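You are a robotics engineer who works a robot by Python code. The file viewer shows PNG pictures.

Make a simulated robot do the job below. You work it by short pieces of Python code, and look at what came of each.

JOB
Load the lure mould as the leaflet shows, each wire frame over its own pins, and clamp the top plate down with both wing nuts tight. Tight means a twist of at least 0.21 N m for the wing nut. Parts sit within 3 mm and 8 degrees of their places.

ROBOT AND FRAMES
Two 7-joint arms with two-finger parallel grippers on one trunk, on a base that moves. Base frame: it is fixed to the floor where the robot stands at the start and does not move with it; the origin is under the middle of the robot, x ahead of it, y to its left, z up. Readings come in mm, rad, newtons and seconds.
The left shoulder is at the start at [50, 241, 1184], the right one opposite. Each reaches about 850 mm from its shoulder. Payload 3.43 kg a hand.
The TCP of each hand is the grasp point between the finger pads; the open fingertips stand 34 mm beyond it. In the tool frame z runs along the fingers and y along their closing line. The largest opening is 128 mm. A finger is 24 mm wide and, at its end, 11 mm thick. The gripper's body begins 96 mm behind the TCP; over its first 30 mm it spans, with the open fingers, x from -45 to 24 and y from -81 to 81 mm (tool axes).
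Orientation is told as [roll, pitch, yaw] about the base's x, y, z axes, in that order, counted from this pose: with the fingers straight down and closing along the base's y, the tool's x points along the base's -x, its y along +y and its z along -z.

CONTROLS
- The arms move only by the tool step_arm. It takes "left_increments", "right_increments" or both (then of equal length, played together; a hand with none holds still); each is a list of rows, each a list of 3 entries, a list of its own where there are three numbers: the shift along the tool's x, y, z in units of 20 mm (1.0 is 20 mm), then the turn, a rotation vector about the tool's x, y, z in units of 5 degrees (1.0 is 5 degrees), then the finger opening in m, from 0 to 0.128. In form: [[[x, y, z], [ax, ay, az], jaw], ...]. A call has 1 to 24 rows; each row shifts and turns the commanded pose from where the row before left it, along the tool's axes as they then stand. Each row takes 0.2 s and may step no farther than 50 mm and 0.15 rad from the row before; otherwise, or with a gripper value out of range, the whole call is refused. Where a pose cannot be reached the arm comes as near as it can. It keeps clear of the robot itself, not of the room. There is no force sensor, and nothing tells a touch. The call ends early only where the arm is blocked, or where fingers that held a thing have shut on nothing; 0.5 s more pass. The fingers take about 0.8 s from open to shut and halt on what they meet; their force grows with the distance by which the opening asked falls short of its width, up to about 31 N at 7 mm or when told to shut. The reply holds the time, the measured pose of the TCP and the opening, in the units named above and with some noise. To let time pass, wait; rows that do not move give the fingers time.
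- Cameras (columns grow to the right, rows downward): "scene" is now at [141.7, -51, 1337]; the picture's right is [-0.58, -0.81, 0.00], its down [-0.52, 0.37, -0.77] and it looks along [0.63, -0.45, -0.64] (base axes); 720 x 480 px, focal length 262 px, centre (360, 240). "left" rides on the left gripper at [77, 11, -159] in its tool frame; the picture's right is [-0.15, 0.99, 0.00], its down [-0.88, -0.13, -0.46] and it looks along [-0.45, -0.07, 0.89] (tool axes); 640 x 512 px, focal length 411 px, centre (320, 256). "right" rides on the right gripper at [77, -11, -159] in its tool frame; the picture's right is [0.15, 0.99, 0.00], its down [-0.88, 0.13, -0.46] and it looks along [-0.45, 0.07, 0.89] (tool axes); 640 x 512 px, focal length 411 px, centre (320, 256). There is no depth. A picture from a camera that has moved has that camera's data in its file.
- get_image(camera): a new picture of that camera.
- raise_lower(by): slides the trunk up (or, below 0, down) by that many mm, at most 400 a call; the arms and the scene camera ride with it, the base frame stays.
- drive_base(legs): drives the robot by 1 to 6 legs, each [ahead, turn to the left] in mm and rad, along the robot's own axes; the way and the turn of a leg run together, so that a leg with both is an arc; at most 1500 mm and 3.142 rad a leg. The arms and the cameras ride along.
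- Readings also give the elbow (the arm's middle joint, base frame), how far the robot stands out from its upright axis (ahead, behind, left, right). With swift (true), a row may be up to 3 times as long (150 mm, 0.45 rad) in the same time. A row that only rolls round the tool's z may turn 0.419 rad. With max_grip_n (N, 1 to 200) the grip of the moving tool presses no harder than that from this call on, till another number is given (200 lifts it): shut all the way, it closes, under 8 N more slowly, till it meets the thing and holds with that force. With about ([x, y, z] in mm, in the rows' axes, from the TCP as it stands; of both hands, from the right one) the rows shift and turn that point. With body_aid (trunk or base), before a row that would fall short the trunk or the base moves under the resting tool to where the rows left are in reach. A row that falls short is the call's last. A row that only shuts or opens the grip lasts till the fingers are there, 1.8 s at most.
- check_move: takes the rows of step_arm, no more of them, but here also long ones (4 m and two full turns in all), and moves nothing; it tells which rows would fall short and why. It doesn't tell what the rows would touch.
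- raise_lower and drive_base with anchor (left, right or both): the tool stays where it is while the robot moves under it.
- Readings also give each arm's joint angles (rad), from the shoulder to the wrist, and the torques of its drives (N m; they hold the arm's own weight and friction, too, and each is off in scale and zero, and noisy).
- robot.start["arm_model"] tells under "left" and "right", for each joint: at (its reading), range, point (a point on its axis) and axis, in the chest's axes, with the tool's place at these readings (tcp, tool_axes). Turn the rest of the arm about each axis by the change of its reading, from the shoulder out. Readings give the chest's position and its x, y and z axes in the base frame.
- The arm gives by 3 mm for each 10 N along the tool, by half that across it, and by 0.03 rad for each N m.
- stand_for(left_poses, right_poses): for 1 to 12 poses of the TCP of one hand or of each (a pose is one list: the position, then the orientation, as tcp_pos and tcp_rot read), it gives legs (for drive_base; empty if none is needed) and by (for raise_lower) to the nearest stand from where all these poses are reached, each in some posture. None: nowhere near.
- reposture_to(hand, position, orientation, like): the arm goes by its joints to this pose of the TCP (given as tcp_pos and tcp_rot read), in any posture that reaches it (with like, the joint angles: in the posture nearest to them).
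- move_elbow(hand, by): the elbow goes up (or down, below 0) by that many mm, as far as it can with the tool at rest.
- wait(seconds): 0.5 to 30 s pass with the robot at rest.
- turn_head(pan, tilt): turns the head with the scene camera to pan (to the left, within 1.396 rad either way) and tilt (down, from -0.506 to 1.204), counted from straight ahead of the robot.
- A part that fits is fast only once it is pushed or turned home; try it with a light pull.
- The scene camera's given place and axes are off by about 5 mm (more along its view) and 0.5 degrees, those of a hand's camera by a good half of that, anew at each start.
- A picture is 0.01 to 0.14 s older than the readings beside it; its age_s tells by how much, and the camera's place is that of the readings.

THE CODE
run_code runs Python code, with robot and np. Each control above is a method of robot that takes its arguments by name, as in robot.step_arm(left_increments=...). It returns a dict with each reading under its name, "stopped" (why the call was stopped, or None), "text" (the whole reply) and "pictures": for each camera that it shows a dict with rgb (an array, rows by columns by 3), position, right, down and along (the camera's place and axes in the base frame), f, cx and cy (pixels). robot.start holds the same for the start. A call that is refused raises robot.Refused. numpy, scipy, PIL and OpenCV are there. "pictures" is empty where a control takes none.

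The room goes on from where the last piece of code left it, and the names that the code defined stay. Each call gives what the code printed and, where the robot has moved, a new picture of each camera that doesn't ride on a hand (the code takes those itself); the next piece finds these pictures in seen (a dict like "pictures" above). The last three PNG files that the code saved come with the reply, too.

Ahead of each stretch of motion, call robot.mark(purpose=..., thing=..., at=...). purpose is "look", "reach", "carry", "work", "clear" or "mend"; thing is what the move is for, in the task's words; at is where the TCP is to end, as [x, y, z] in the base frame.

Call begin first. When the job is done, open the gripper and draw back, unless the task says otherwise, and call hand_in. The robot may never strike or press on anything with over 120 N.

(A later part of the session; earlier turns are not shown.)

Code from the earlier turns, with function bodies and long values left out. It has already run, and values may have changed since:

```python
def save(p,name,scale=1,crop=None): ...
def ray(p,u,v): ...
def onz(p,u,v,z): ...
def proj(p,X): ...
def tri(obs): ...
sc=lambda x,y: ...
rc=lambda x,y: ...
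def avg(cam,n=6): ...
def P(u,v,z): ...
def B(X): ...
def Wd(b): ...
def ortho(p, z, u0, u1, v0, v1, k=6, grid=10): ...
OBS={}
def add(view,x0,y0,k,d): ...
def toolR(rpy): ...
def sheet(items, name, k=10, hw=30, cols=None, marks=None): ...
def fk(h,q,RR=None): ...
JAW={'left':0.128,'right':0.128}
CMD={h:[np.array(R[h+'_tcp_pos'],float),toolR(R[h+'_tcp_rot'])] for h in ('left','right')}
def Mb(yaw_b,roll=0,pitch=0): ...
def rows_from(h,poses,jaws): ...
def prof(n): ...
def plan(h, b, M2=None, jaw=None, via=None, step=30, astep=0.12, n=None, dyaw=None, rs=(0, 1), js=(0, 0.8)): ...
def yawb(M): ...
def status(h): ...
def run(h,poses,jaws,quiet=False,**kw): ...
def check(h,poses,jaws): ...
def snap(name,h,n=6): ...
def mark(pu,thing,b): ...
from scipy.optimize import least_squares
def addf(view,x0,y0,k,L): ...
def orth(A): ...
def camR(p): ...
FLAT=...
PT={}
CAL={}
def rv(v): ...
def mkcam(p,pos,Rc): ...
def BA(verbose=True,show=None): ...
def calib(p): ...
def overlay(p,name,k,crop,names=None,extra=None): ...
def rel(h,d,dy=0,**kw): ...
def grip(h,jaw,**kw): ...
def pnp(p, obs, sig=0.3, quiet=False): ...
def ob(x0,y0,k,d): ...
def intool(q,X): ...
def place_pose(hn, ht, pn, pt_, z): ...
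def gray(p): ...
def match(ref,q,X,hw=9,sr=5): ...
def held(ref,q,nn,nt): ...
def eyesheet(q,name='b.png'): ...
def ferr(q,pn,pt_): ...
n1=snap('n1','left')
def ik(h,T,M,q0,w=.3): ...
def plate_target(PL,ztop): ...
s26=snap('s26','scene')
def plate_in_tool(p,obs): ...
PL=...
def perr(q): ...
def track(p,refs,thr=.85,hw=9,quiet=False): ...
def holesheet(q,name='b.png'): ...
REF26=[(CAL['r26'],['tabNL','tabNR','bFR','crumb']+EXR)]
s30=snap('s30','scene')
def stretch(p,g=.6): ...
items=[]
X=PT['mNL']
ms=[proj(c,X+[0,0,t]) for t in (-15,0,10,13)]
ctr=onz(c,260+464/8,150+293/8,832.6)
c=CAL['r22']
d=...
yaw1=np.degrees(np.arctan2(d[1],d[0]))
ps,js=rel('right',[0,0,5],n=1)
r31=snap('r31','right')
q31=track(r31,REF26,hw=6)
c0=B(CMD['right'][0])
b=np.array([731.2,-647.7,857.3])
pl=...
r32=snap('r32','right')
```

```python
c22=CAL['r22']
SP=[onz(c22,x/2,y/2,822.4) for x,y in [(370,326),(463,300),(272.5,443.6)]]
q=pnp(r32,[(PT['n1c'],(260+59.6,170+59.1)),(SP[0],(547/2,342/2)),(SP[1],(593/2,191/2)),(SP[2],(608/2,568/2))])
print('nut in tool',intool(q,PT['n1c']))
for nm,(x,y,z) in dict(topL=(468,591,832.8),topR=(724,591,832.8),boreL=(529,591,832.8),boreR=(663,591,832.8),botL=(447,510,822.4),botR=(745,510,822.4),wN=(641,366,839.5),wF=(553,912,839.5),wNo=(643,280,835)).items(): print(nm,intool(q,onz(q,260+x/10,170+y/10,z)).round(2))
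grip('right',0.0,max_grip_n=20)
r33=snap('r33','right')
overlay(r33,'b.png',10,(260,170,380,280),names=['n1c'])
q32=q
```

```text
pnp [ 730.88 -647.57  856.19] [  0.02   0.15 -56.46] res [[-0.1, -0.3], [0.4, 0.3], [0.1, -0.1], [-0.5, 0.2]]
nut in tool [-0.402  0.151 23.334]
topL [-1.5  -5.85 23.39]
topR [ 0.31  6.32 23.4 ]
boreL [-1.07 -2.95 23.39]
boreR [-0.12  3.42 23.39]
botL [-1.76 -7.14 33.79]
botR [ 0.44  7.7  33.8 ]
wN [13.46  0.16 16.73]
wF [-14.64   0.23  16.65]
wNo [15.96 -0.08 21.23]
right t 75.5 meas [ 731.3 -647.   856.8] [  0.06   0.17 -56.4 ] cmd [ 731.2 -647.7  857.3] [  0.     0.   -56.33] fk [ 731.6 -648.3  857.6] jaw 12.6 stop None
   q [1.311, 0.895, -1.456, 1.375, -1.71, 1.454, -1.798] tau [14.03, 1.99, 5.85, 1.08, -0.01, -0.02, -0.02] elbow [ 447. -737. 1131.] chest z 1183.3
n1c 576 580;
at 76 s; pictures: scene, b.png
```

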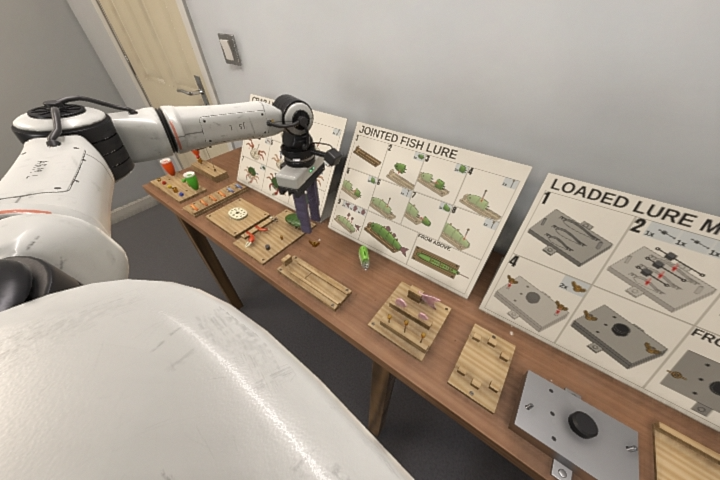

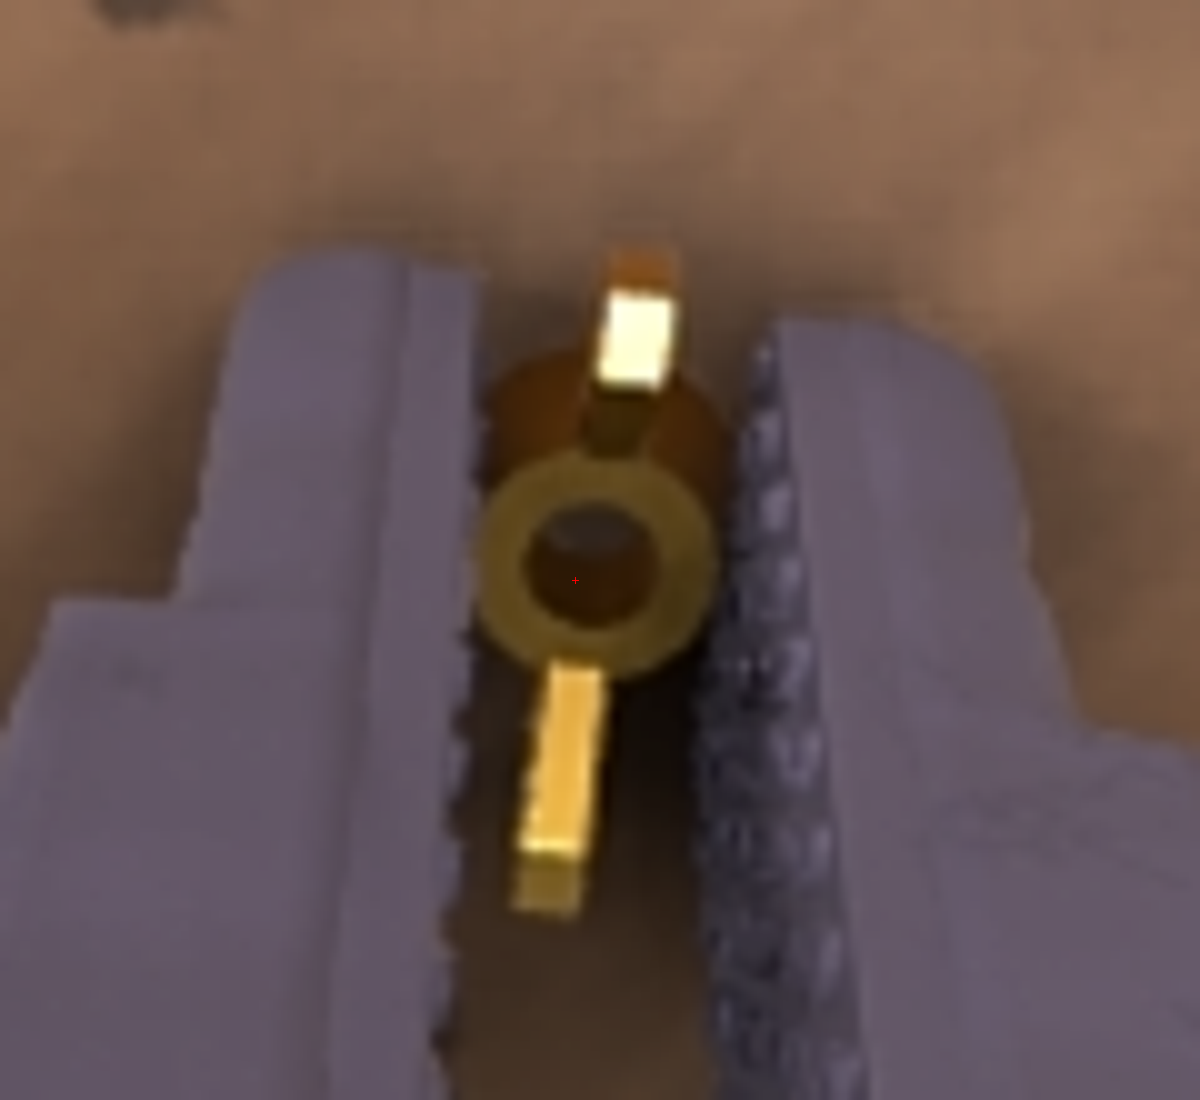

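```python
q33=track(r33,[(q32,SP+[onz(q32,150/2,536/2,822.4),onz(q32,993/2,286/2,822.4),onz(q32,850/2,394/2,838.5)])])
NT=intool(q33,onz(q33,260+59.2,170+56.5,PT['n1c'][2]));print('NT',NT)
NB=NT+q33['M'].T@np.array([0,0,-10.4]);print(NB)
M=Mb(25);b=B(PT['stR']+[0,0,3]-M@NB);print(b)
c0=B(CMD['right'][0])
mark('carry','right wing nut',b-[0,0,5])
pl=plan('right',b,M,via=[[c0[0],c0[1],925],[c0[0]-3,c0[1]+10,930],[b[0],b[1]-8,935],[b[0],b[1],935]],step=25,rs=(.12,.88),astep=.13)
pp=[pl[0][-1],(pl[0][-1][0],Mb(-80)),(pl[0][-1][0],Mb(-180)),(pl[0][-1][0],Mb(-275))];check('right',pp,[0]*4)
run('right',*pl)
r34=snap('r34','right')
add('r31',100,0,3,dict(uNL=(391,103),uFL=(1064,216),ug1=(468.5,477.5),ug2=(685,465),ug3=(910,453.5),stL=(627.5,240.5),stR=(691,1008),tabNL=(280,486),tabNR=(278,607),crumb=(1067,488),bFR=(1363,87),tabFL=(1037,596),tabFR=(1004,710)))
FLAT.append(['uNL','uFL','uNR','uFR','ug1','ug2','ug3'])
for n in ['uNL','uFL','ug1','ug2','ug3']: PT[n]=onz(q31,*OBS[n]['r31'],849.6)
PT['uNR']=PT['mNR']+PT['uNL']-PT['mNL'];PT['uFR']=PT['mFR']+PT['uFL']-PT['mFL']
UN=['uNL','uFL','uNR','uFR','ug1','ug2','ug3','stL','stR','tabNL','tabNR','tabFL','tabFR','crumb']
c=calib(r34)
overlay(r34,'a.png',3,(200,0,640,370),names=UN)
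overlay(r34,'b.png',10,(260,170,380,280),names=['stR'],extra={'NT':c['T']+c['M']@NT,'NB':c['T']+c['M']@NB})
```

```text
pnp [ 731.51 -648.34  856.8 ] [  0.03   0.19 -56.42] res [[0.1, -0.0], [-0.0, -0.1], [-0.0, -0.1], [0.0, 0.1], [-0.0, 0.0]]
[('*', 0.99), ('*', 1.0), ('*', 1.0), ('*', 0.99), ('*', 1.0)]
NT [ 0.483 -0.118 23.948]
[ 0.447 -0.123 34.348]
[ 677.707 -454.104  900.696]
every row is in reach
right t 79.7 meas [ 677.4 -454.4  898.8] [ 0.06  0.   25.25] cmd [ 677.7 -454.1  900.7] [ 0.  0. 25.] fk [ 677.8 -453.8  900.7] jaw 12.6 stop None
   q [1.395, 0.698, -1.499, 1.808, -1.712, 1.56, -2.594] tau [13.08, 0.8, 6.06, 1.09, -0.05, -0.09, 0.02] elbow [ 496. -694. 1143.] chest z 1184.5
uNL 1168 747; uFL 804 1082; uNR 537 263; uFR 213 733; ug1 916 667; ug2 814 821; ug3 720 960; stL 1016 889; stR 358 656; tabNL 960 433; tabNR 869 359; tabFL 498 952; tabFR 415 904; crumb 562 982; 
stR 593 485; NT 592 565; NB 591 484;
at 80 s; pictures: scene, a.png, b.png
```

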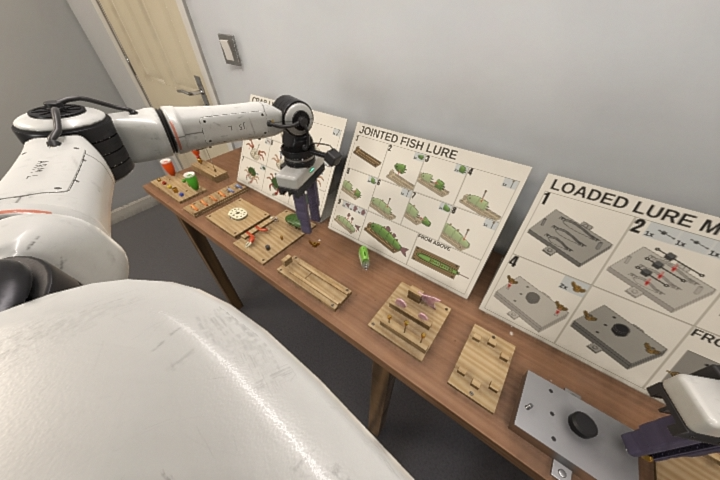

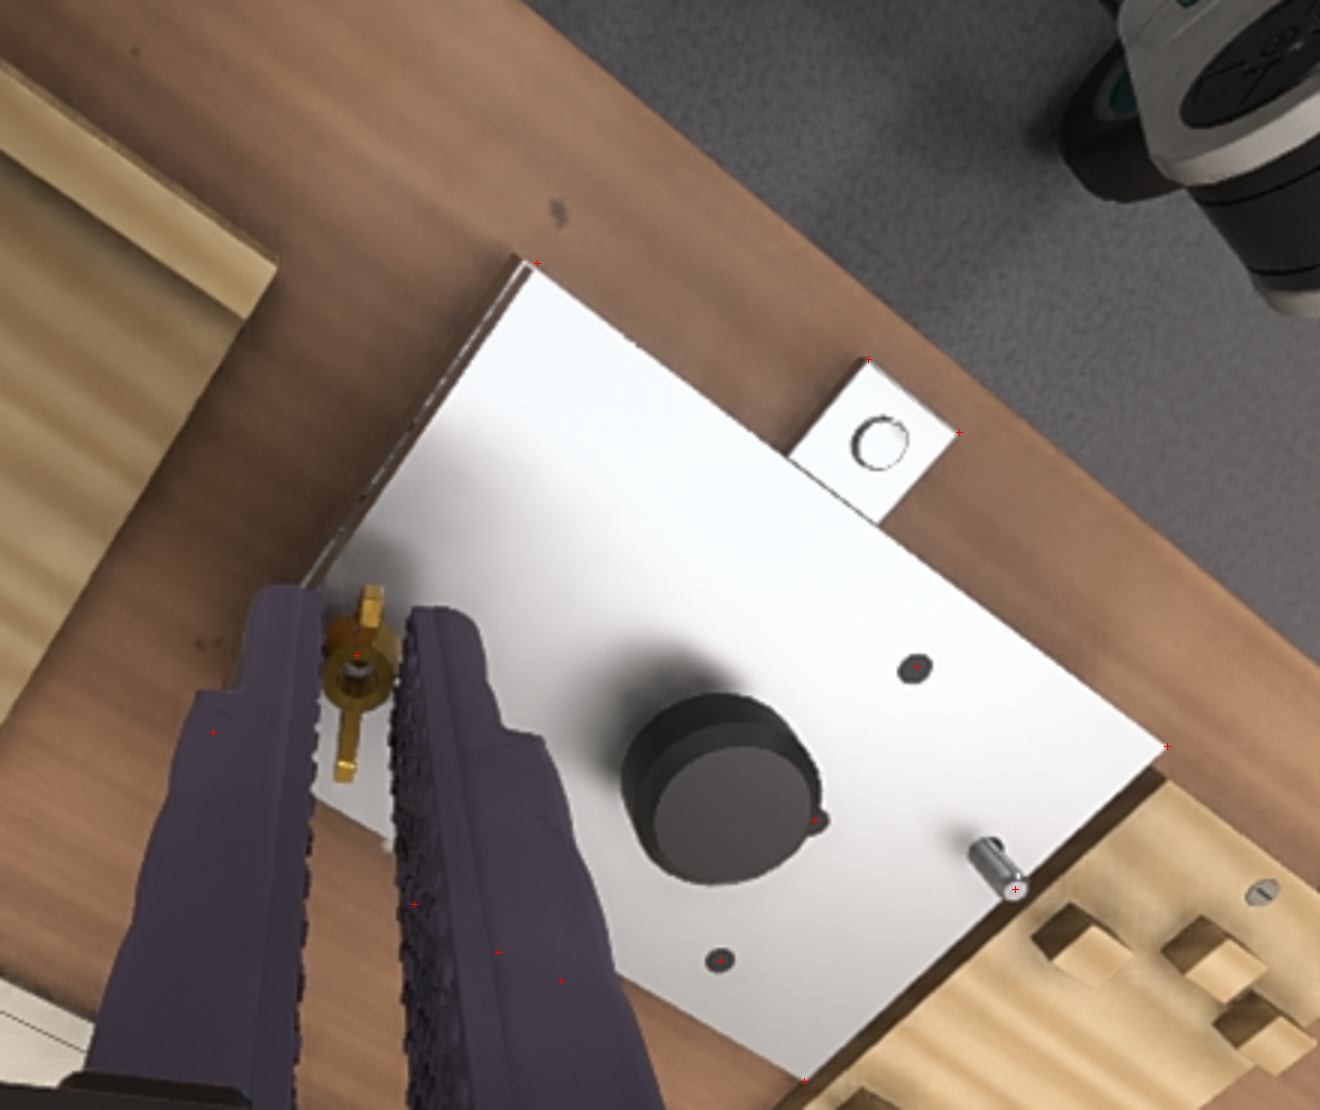

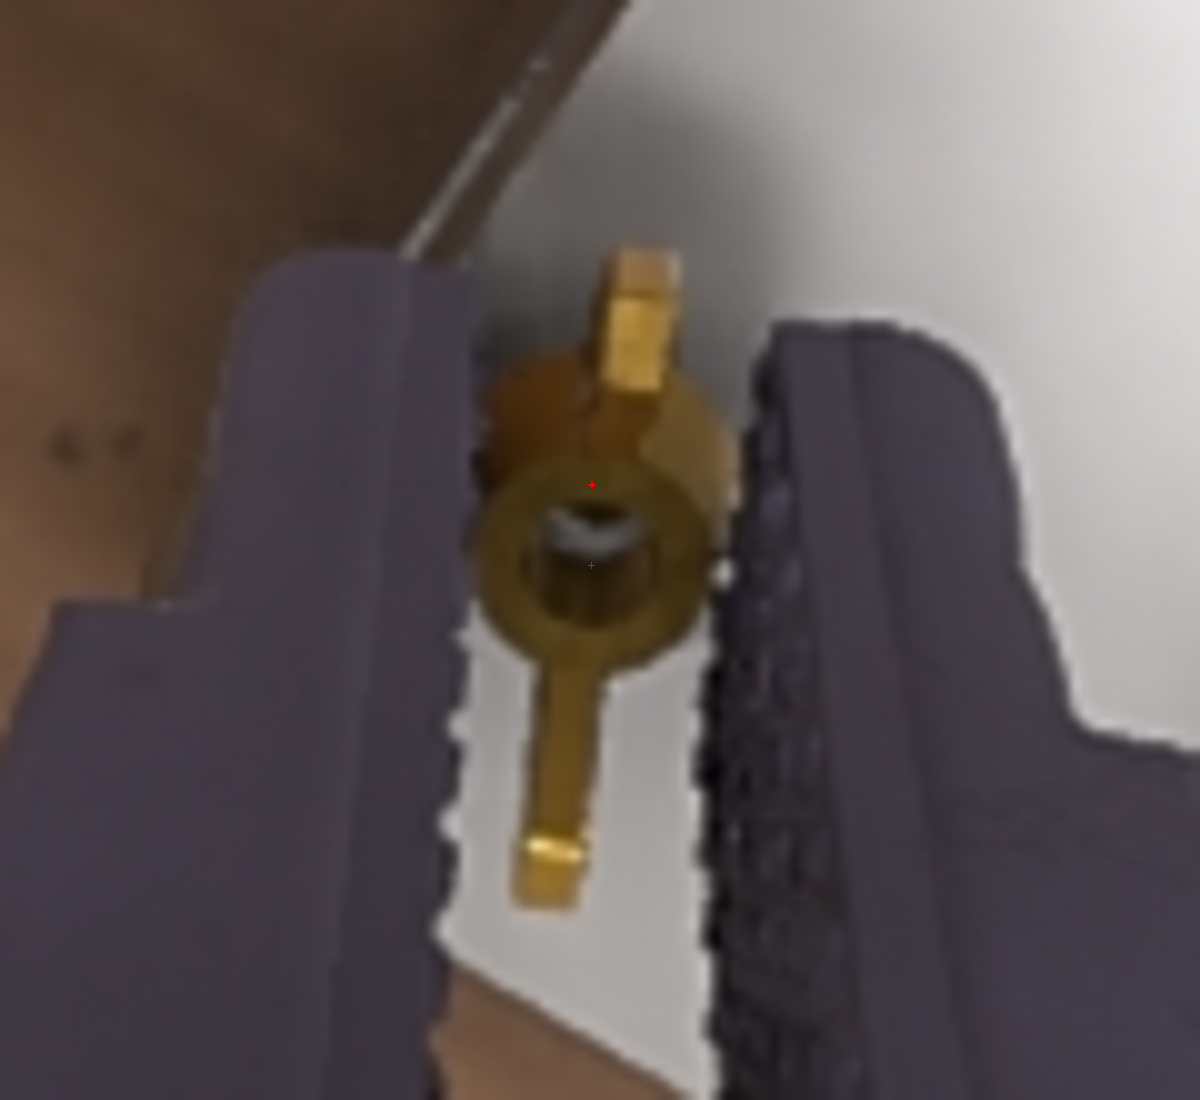

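```python
add('r34',200,0,3,dict(uNL=(1168,748),uFL=(804,1083),uNR=(534,266),ug1=(915.5,668.5),ug3=(720.5,960.5),stL=(1016,890),tabNL=(959,435),tabNR=(868,360),scN=(1262,892.5),bNR=(1167,781)))
BA(False,show=UN)
def nerr(q,st):
    a=B(q['T']+q['M']@NB);e=B(PT[st])-a;print('nut bottom',a.round(2),'need',e.round(2));return e
nerr(CAL['r34'],'stR')
```

```text
cost 376.7984857643915 595
{'left': array([ 1.   , -1.285,  0.719, -0.759, -1.718, -5.788]), 'right': array([-0.547, -0.881,  0.558, -1.366,  4.335,  0.407]), 'scene': array([-3.236, -0.582,  5.304,  7.801, -8.164,  3.296])} fg [11.582  0.948 31.178  0.009] sd [0.177 0.689 1.295 0.861 0.795 0.817 0.206 0.698 1.298 0.943 0.834 0.839] [0.068 0.086 1.447 0.222]
r24 [ 696.64 -551.29  890.37] [-0.18  0.21 -0.57]
r26 [ 661.35 -391.47  922.08] [ -0.24   0.17 -90.37]
r31 [ 661.68 -390.23  888.89] [ -0.15   0.22 -90.29]
r34 [ 677.13 -454.71  899.46] [ 0.09  0.01 25.24]
stL [ 648.17 -325.98  863.55] {'l1': array([0., 1.])}
stR [ 677.28 -454.5   863.57] 
tabNL [ 590.98 -377.77  826.28] 
tabNR [ 590.78 -401.16  826.24] 
crumb [ 733.45 -358.9   821.63] 
tabFR [ 732.23 -402.29  826.28] 
tabFL [ 732.41 -378.87  826.29] 
uNL [ 612.6  -314.02  850.04] 
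uFL [ 710.89 -314.54  850.02] 
ug1 [ 627.38 -365.39  850.01] 
ug2 [ 661.43 -358.42  850.02] 
ug3 [ 696.54 -351.52  850.  ] 
uNR [ 611.82 -464.94  850.02] 
nut bottom [ 676.75 -454.97  865.11] need [ 0.53  0.46 -1.54]
at 80 s; pictures: none, as the robot has not moved
```

```python
c=CAL['r34']
REF34=[(c,['uNL','uFL','uNR','ug1','ug3','stL','tabNL','tabNR','scN',onz(c,200+558/3,212/3,822.5),onz(c,200+279/3,267/3,838.3)])]
c0=B(CMD['right'][0])
run('right',*rel('right',[.3,.3,-4.0],n=3,via=[c0+[.3,.3,0]]))
q=track(snap('r35','right'),REF34);nerr(q,'stR')
def nutview(q,name='b.png',st='stR'): overlay(q,name,8,(270,175,370,275),names=[st],extra={'NT':q['T']+q['M']@NT})
nutview(q)
```

```text
right t 80.7 meas [ 678.6 -453.9  896.6] [ 0.    0.   25.14] cmd [ 678.  -453.8  896.7] [ 0.  0. 25.] fk [ 677.9 -453.5  896.9] jaw 12.6 stop None
   q [1.389, 0.695, -1.503, 1.803, -1.717, 1.555, -2.595] tau [13.31, 0.4, 6.03, 0.92, -0.05, -0.08, -0.04] elbow [ 496. -693. 1141.] chest z 1184.5
pnp [ 677.78 -454.5   896.09] [ 0.03 -0.04 25.07] res [[-0.1, 0.0], [0.1, 0.0], [0.0, -0.1], [-0.2, 0.0], [-0.0, -0.1], [0.1, 0.1], [-0.0, 0.0], [-0.0, 0.0], [0.0, 0.0], [-0.0, 0.0], [0.1, -0.0]]
[('uNL', 1.0), ('uFL', 0.99), ('uNR', 0.99), ('ug1', 0.99), ('ug3', 1.0), ('stL', 0.98), ('tabNL', 1.0), ('tabNR', 1.0), ('scN', 0.97), ('*', 0.99), ('*', 1.0)]
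nut bottom [ 677.44 -454.77  861.74] need [-0.16  0.27  1.83]
stR 398 360; NT 393 414;
at 81 s; pictures: scene, b.png
```

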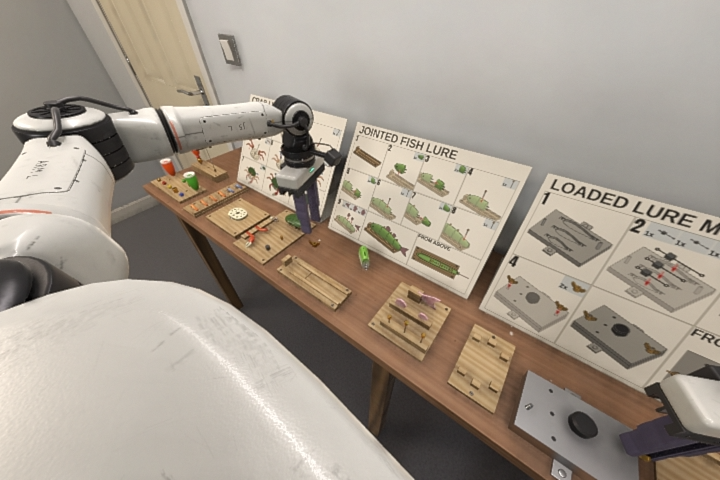

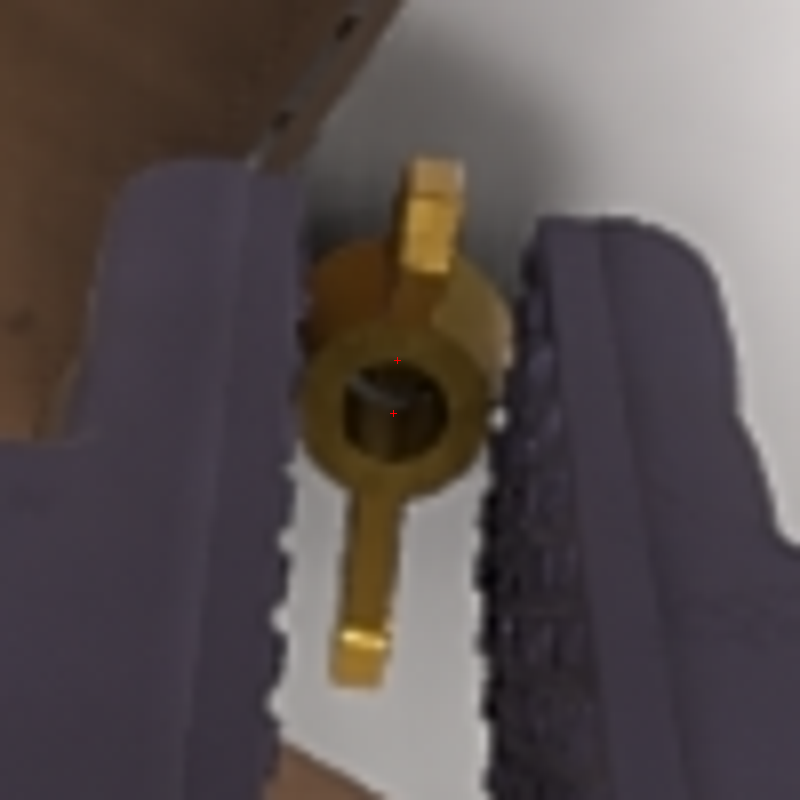

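```python
for i in range(4):
    run('right',*rel('right',[0,0,-3.0],n=2))
    q=track(snap('r36','right'),REF34,quiet=True);e=nerr(q,'stR')
    short=q['T'][2]-CMD['right'][0][2];print('short',short)
    if short>.6: break
nutview(q)
```

```text
right t 81.4 meas [ 677.8 -455.3  893.8] [ 0.06  0.   25.25] cmd [ 678.  -453.8  893.7] [ 0.  0. 25.] fk [ 678.5 -453.7  894.5] jaw 12.6 stop None
   q [1.384, 0.695, -1.504, 1.801, -1.723, 1.55, -2.595] tau [13.32, 0.48, 5.93, 0.91, -0.1, -0.09, -0.02] elbow [ 496. -689. 1137.] chest z 1184.5
nut bottom [ 677.6  -454.74  859.26] need [-0.32  0.24  4.31]
short -0.08880832127681515
right t 82.0 meas [ 677.2 -453.7  889.4] [ 0.06  0.   25.25] cmd [ 678.  -453.8  890.7] [ 0.  0. 25.] fk [ 677.7 -454.2  889.7] jaw 12.6 stop None
   q [1.377, 0.695, -1.51, 1.798, -1.728, 1.543, -2.597] tau [14.07, 0.64, 6.26, 0.8, -0.29, 0.04, -0.01] elbow [ 496. -694. 1137.] chest z 1184.5
nut bottom [ 677.46 -454.59  855.65] need [-0.18  0.09  7.92]
short -0.7004990237402353
right t 82.5 meas [ 677.2 -453.7  889.3] [ 0.    0.   25.25] cmd [ 678.  -453.8  887.7] [ 0.  0. 25.] fk [ 677.8 -453.7  890. ] jaw 13.0 stop None
   q [1.377, 0.693, -1.51, 1.798, -1.73, 1.543, -2.597] tau [11.76, 1.06, 5.28, 1.0, -0.36, -0.41, 0.02] elbow [ 496. -694. 1137.] chest z 1184.6
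nut bottom [ 677.1  -454.46  855.  ] need [ 0.18 -0.04  8.57]
short 1.646988784527025
stR 391 404; NT 393 414;
at 83 s; pictures: scene, b.png
```

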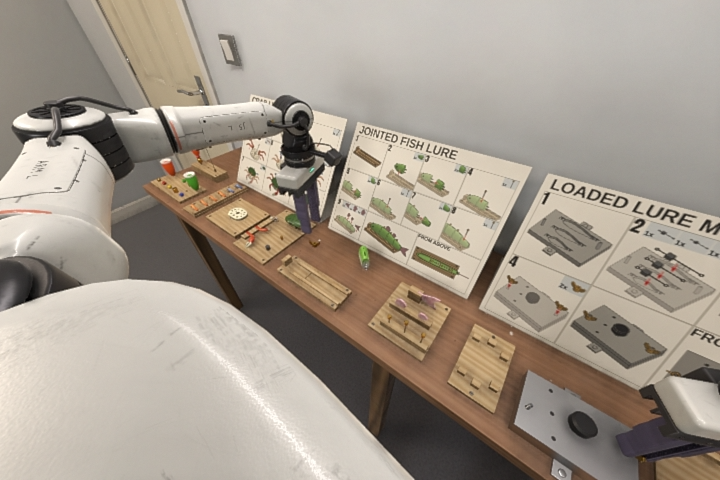

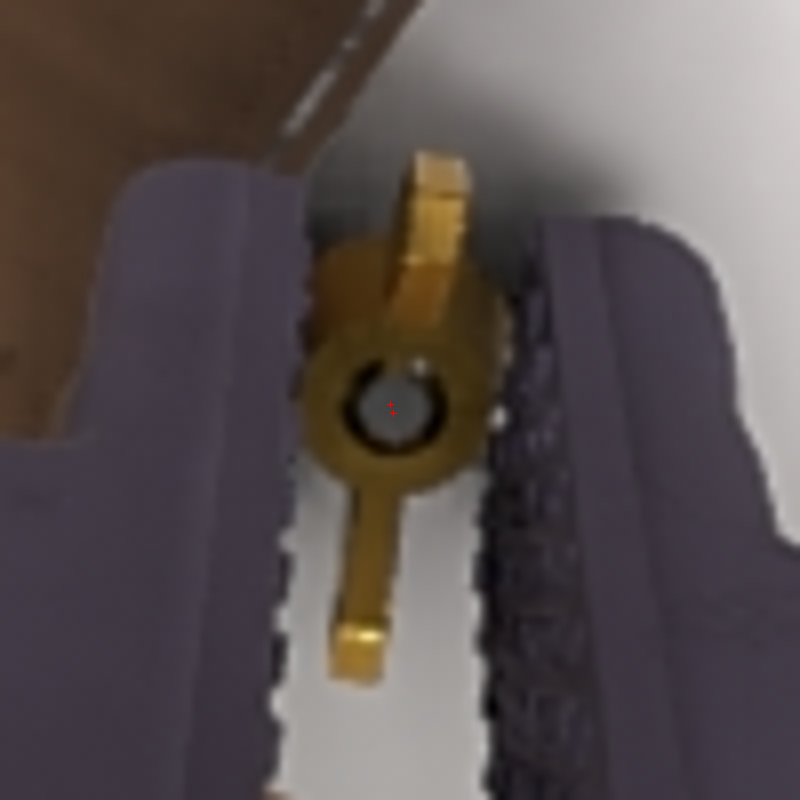

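```python
def screw(h,deg,dz,piv,step=.145):
    T,M=CMD[h];n=int(np.ceil(abs(np.radians(deg))/step));c=T+M@piv;ps=[]
    for s in np.arange(1,n+1)/n:
        M2=rv([0,0,np.radians(deg)*s])@M;ps.append((c-M2@piv+[0,0,dz*s],M2))
    return ps,[JAW[h]]*n
mark('work','right wing nut',[677.3,-454.5,885])
run('right',*screw('right',-120,-.4,np.array([.6,0,0])))
REFU=[(CAL['r34'],['uNL','uFL','uNR','ug1','ug3','stL','tabNL','tabNR']),(CAL['r31'],['tabFL','tabFR','crumb','ug2'])]
q=track(snap('r37','right'),REFU);nerr(q,'stR');nutview(q)
overlay(q,'a.png',2,(0,0,640,380),names=UN)
```

```text
right t 85.9 meas [ 676.9 -454.   889. ] [  0.    -0.17 -95.19] cmd [ 677.4 -454.7  887.3] [  0.   0. -95.] fk [ 677.2 -454.   889.3] jaw 13.0 stop None
   q [1.307, 0.688, -1.422, 1.799, -1.773, 1.599, -0.506] tau [11.25, 0.42, 5.05, 1.23, -0.11, -0.28, 0.03] elbow [ 494. -695. 1121.] chest z 1184.3
pnp [ 677.02 -454.7   889.03] [  0.04  -0.12 -94.79] res [[-0.2, 0.1], [0.1, 0.1], [0.1, 0.3], [0.0, -0.8], [-0.1, 0.1]]
[('uNR', 0.95), ('tabNL', 1.0), ('tabNR', 0.98), ('tabFL', 0.98), ('tabFR', 0.99)]
nut bottom [ 676.95 -454.32  854.68] need [ 0.33 -0.19  8.89]
stR 398 408; NT 393 414; 
uNR 386 454; uFR 759 476; ug1 425 12; stR 640 452; tabNL 296 70; tabNR 307 176; tabFL 886 118; tabFR 867 219; crumb 902 24;
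at 86 s; pictures: scene, b.png, a.png
```

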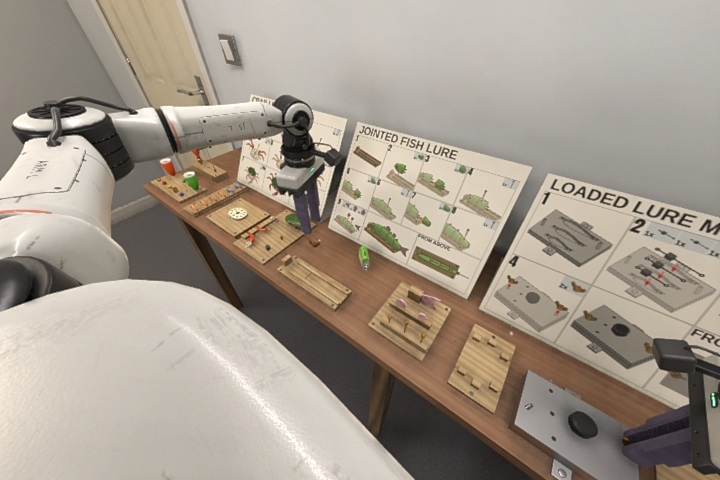

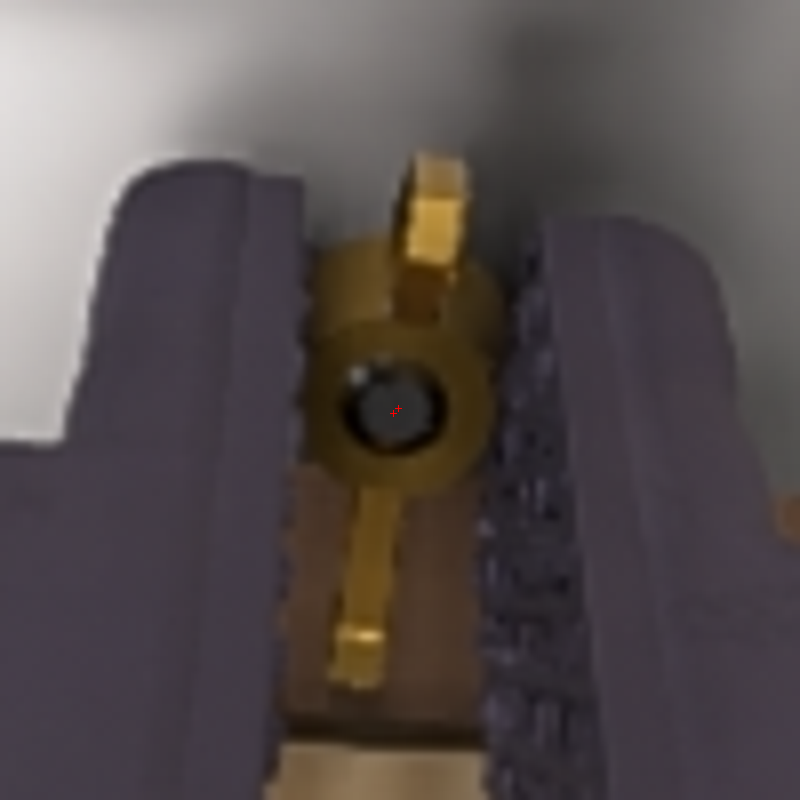

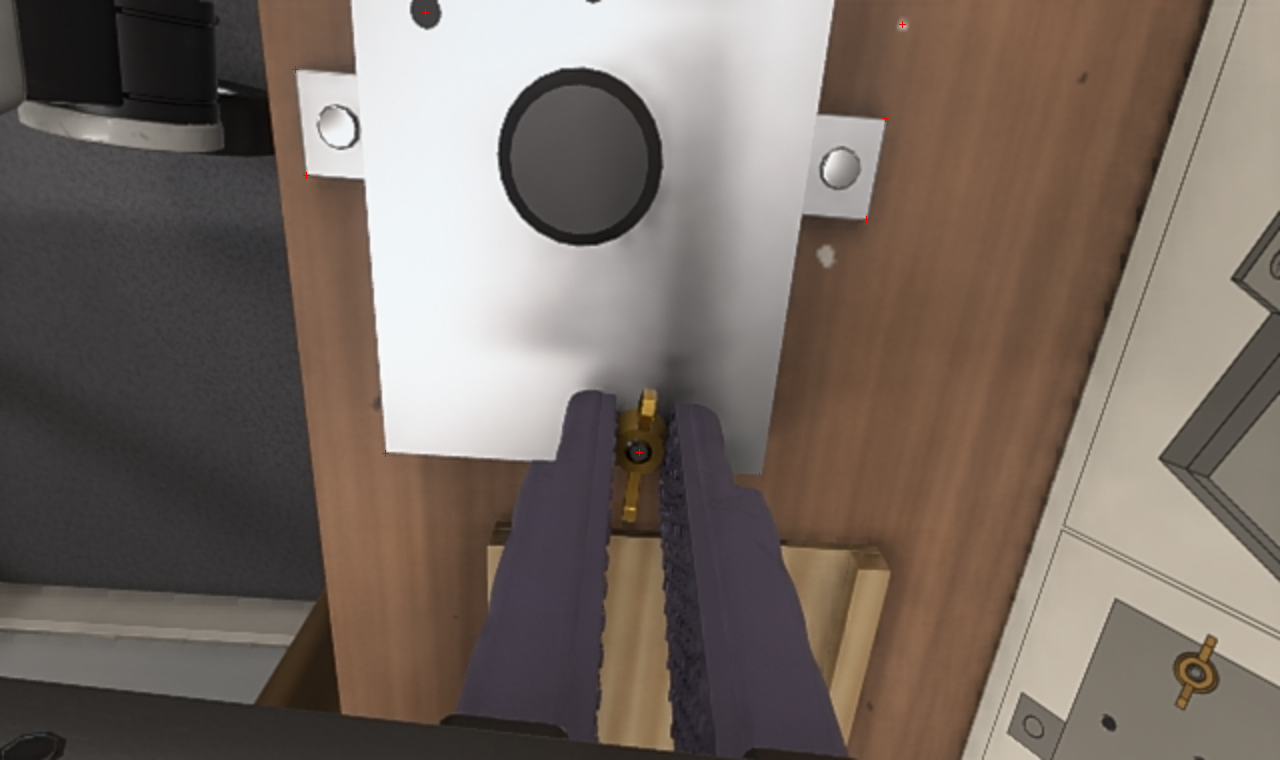

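```python
q37=q
run('right',*screw('right',-180,-.5,np.array([.6,0,0])))
q=track(snap('r38','right'),REFU);nerr(q,'stR');nutview(q)
overlay(q,'a.png',3,(100,0,560,370),names=UN)
```

```text
right t 90.6 meas [ 677.6 -453.6  889.5] [-0.17 -0.17 85.12] cmd [ 677.5 -453.5  886.8] [ 0.  0. 85.] fk [ 677.3 -453.2  889.1] jaw 13.0 stop None
   q [1.14, 0.656, -1.208, 1.805, -1.885, 1.728, 2.599] tau [11.77, 1.19, 5.3, 1.87, 0.1, -0.27, 0.06] elbow [ 487. -684. 1081.] chest z 1184.3
pnp [ 676.94 -454.39  888.84] [-0.22 -0.12 85.25] res [[-0.1, -0.0], [0.4, -0.4], [-0.2, 0.1], [-0.0, 0.2], [-0.0, 0.1]]
[('uNR', 0.92), ('tabNL', 0.92), ('tabNR', 0.96), ('tabFL', 0.96), ('tabFR', 0.98)]
nut bottom [ 677.17 -454.78  854.5 ] need [0.11 0.28 9.07]
stR 390 410; NT 393 414; 
uNR 1047 614; uFR 467 575; ug1 871 1067; ug2 703 1084; ug3 533 1101; stR 656 679; tabNL 1028 958; tabNR 1051 867; tabFL 378 918; tabFR 375 824; crumb 381 980;
at 91 s; pictures: scene, b.png, a.png
```

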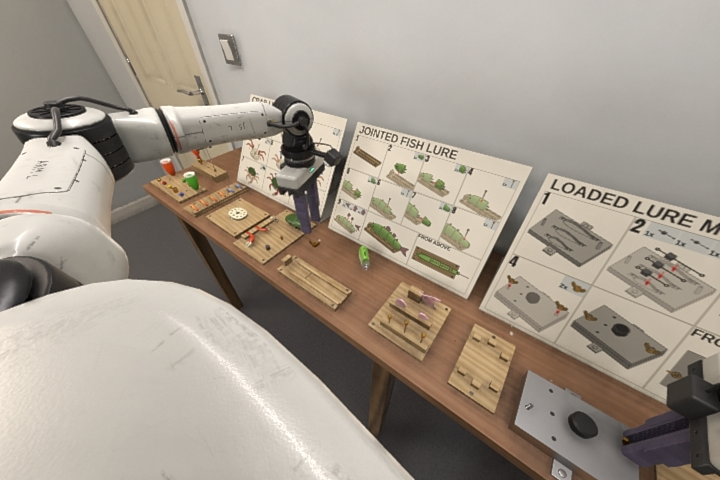

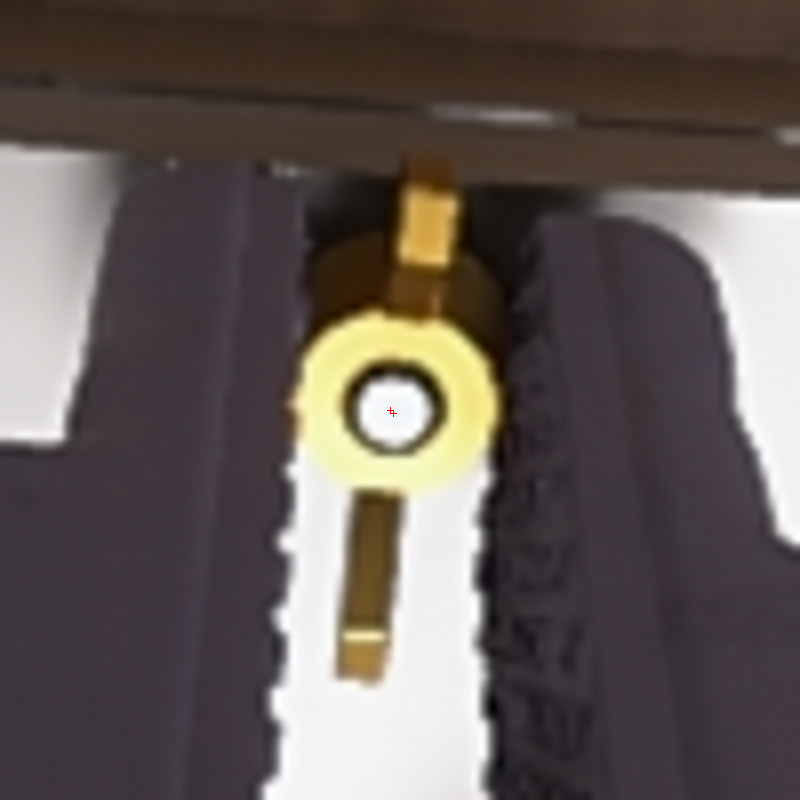

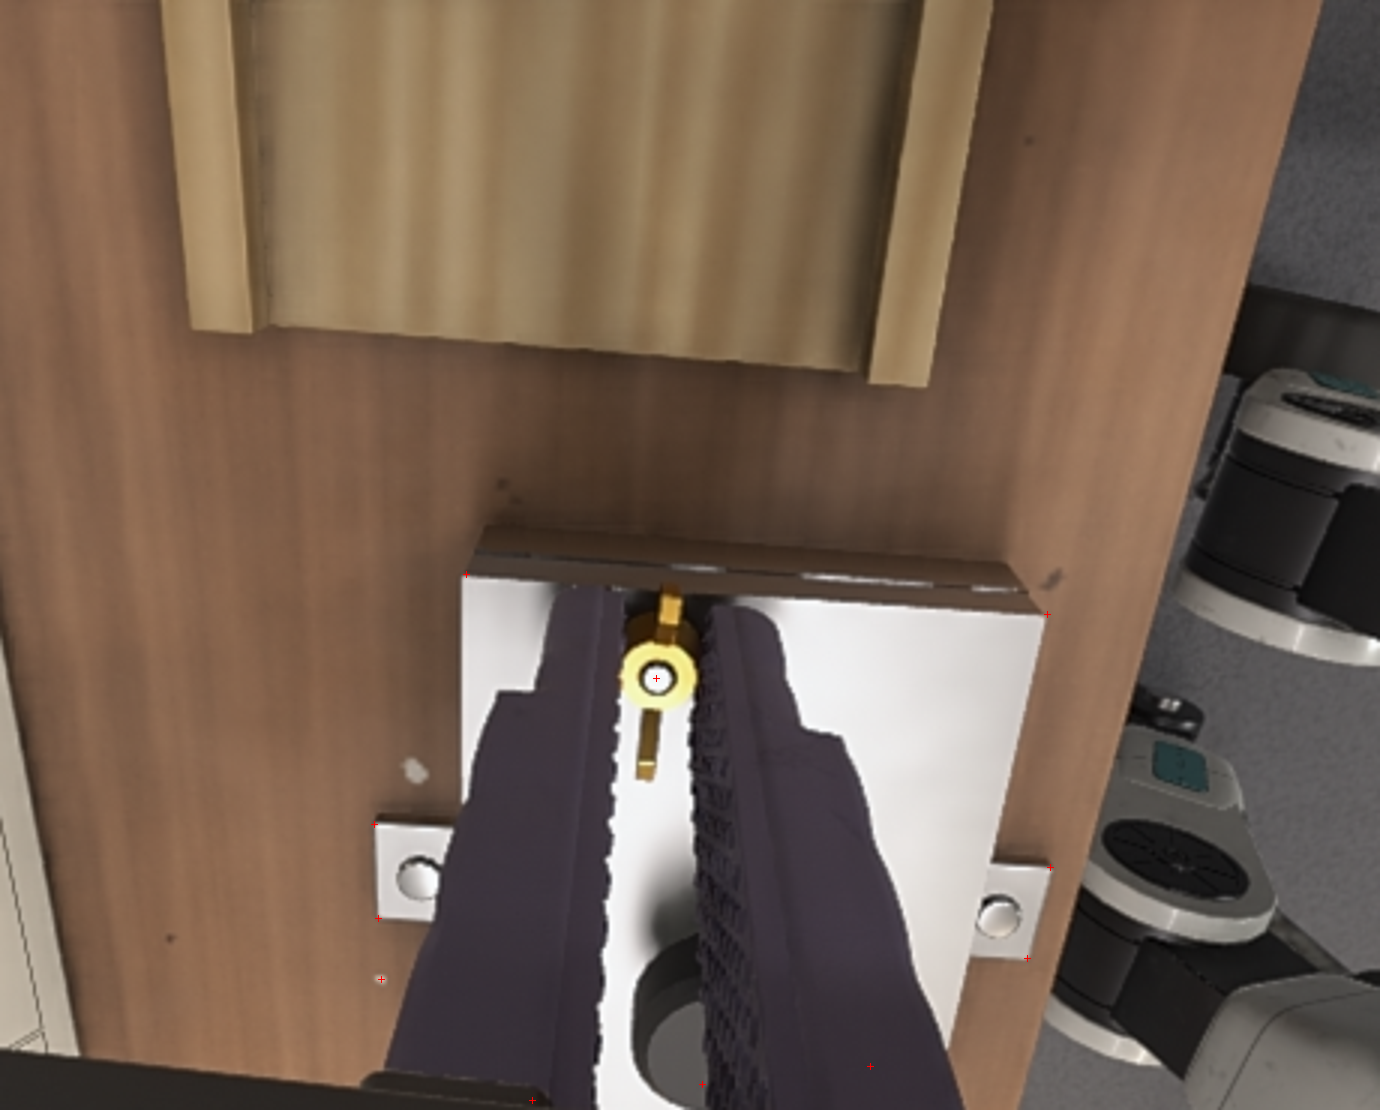

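```python
q38=q
def roll_poses(T0,M0,deg,T1=None,vmax=.40):
    # first row is short and takes the shift, the others only roll
    a=abs(np.radians(deg));T1=T0 if T1 is None else T1
    if a<=.145: inc=[a]
    else:
        n=int(np.ceil((a-.14)/vmax+.5));w=np.r_[np.ones(n-1),.5];inc=[.14]+list((a-.14)*w/w.sum())
    return [(T1,M0@rv([0,0,-np.sign(deg)*s])) for s in np.cumsum(inc)]
def wind_back(h,deg,b,opn=.044,**kw):
    T,M=CMD[h];ps=[(T,M)]+roll_poses(T,M,deg,Wd(b));return run(h,ps,[opn]*len(ps),quiet=True,**kw)
def stroke(h,deg,dz,F,close=True,vmax=.3):
    T,M=CMD[h];ps=([(T,M)] if close else [])+roll_poses(T,M,-deg,T+[0,0,dz],vmax=vmax);return run(h,ps,[0.]*len(ps),max_grip_n=F)
REF37=[(q37,['uNR','tabNL','tabNR','tabFL','tabFR',onz(q37,826/2,256/2,823),onz(q37,1082/2,78/2,822.5)])]
REF38=[(q38,['uNR','tabNL','tabNR']+[onz(q38,100+x/3,y/3,z) for x,y,z in [(191,329,838.3),(928,387,838.3),(1053,579,822.5),(170,938,822.5),(461,574,850),(1028,141,822.5)]])]
wind_back('right',180,[677.6,-454.0,886.2])
qa=track(snap('r39','right'),REF37);print(B(qa['T']))
sheet([(q37,(319,226)),(qa,(319,226),[proj(qa,PT['stR'])])],'b.png',k=7,hw=50)
```

```text
pnp [ 676.97 -454.35  887.06] [ -0.06   0.07 -95.39] res [[-0.1, -0.2], [0.0, 0.1], [-0.1, -0.2], [-0.0, 0.0], [0.0, 0.2], [0.0, -0.0], [0.1, 0.1]]
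[('uNR', 1.0), ('tabNL', 1.0), ('tabNR', 0.99), ('tabFL', 1.0), ('tabFR', 1.0), ('*', 1.0), ('*', 0.99)]
[ 676.974 -454.348  887.063]
0 x0,y0 (whole sheet) 269 176 k 7
1 x0,y0 (whole sheet) 169 176 k 7
at 94 s; pictures: scene, b.png
```

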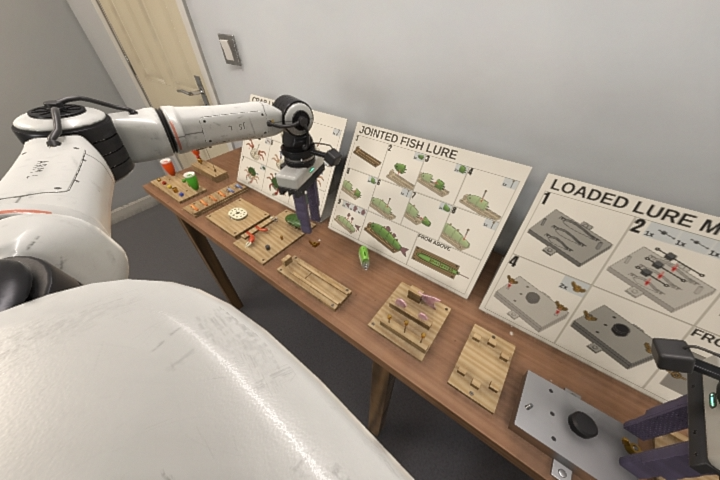

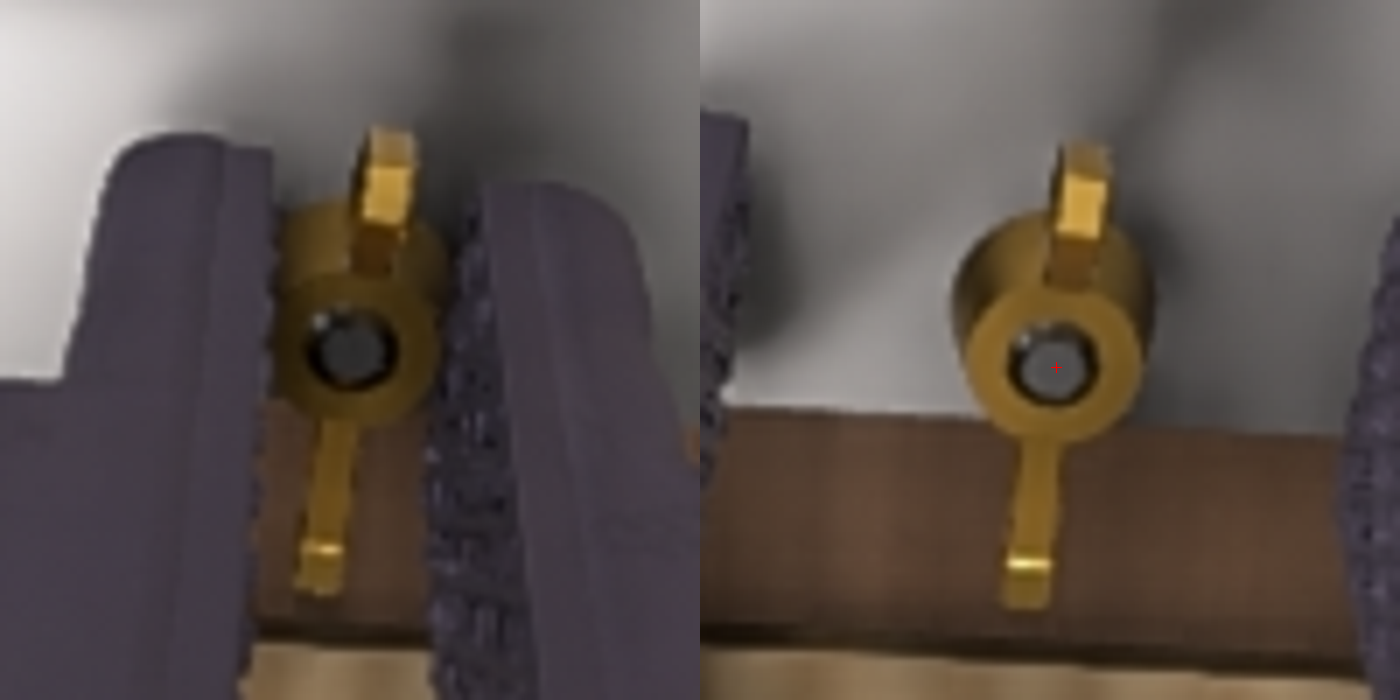

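```python
qref=qa
def nutz(ref,q,st,tips,z0):
    # height change and twist from the two wing tips
    out=[]
    for X in tips:
        uv,s=match(ref,q,X,hw=6,sr=6);out.append((uv,s))
    def f(p): return np.concatenate([proj(q,PT[st]+rv([0,0,p[1]])@(X-PT[st])+[0,0,p[0]])-o[0] for X,o in zip(tips,out)])
    s=least_squares(f,[0,0]);print('dz %.2f twist %.1f'%(s.x[0],np.degrees(s.x[1])),'res',s.fun.round(1),'scores',[round(o[1],2) for o in out],'hand',B(q['T']).round(2));return s.x
TIPS=[onz(qa,169+1082/7,176+205/7,869.5),onz(qa,169+1027/7,176+585/7,869.5)]
qs=[qa]
for i in range(2):
    r=stroke('right',180,-.5,14)
    if r['stopped'] or abs(r['right_joint torques'][6])>.2 or r['right_opening']>14.5: break
    wind_back('right',180,[677.7,-454.1,885.3-.5*i])
    qa=track(snap('r40','right'),REF37,quiet=True);nutz(qref,qa,'stR',TIPS,0);qs.append(qa)
status('right')
sheet([(x,(319,226),[proj(x,PT['stR'])]) for x in qs],'b.png',k=6,hw=40)
```

```text
right t 98.6 meas [ 677.4 -453.4  886.8] [-0.23  0.   85.01] cmd [ 677.6 -454.   885.7] [ 0.  0. 85.] fk [ 677.4 -453.   887.8] jaw 12.8 stop None
   q [1.136, 0.654, -1.206, 1.803, -1.888, 1.728, 2.601] tau [11.96, 0.33, 4.68, 2.41, 0.28, -0.13, 0.04] elbow [ 483. -685. 1081.] chest z 1184.1
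dz -0.45 twist 11.4 res [-0.2 -0.1 -0.2  0.1] scores [0.52, 0.88] hand [ 677.55 -454.45  885.78]
right t 106.5 meas [ 677.1 -455.1  885.6] [ 0.06  0.23 84.9 ] cmd [ 677.7 -454.1  884.8] [ 0.  0. 85.] fk [ 678.  -454.2  886.4] jaw 13.1 stop None
   q [1.138, 0.651, -1.213, 1.792, -1.888, 1.728, 2.599] tau [12.33, 0.32, 5.69, 1.6, -0.12, -0.62, 0.05] elbow [ 488. -685. 1081.] chest z 1184.8
dz -0.99 twist 11.5 res [-0.3 -0.5 -0.2  0.4] scores [0.26, 0.72] hand [ 676.94 -454.7   885.49]
right t 109.5 meas [ 676.7 -454.9  885.5] [  0.17  -0.06 -94.55] cmd [ 677.7 -454.1  884.8] [  0.   0. -95.] fk [ 677.5 -453.6  886.7] jaw 44.2 stop None
   q [1.297, 0.688, -1.419, 1.801, -1.784, 1.595, -0.513] tau [13.86, 0.55, 5.86, 1.7, -0.01, -0.08, -0.03] elbow [ 491. -693. 1118.] chest z 1184.8
0 x0,y0 (whole sheet) 279 186 k 6
1 x0,y0 (whole sheet) 199 186 k 6
2 x0,y0 (whole sheet) 119 186 k 6
at 109 s; pictures: scene, b.png
```

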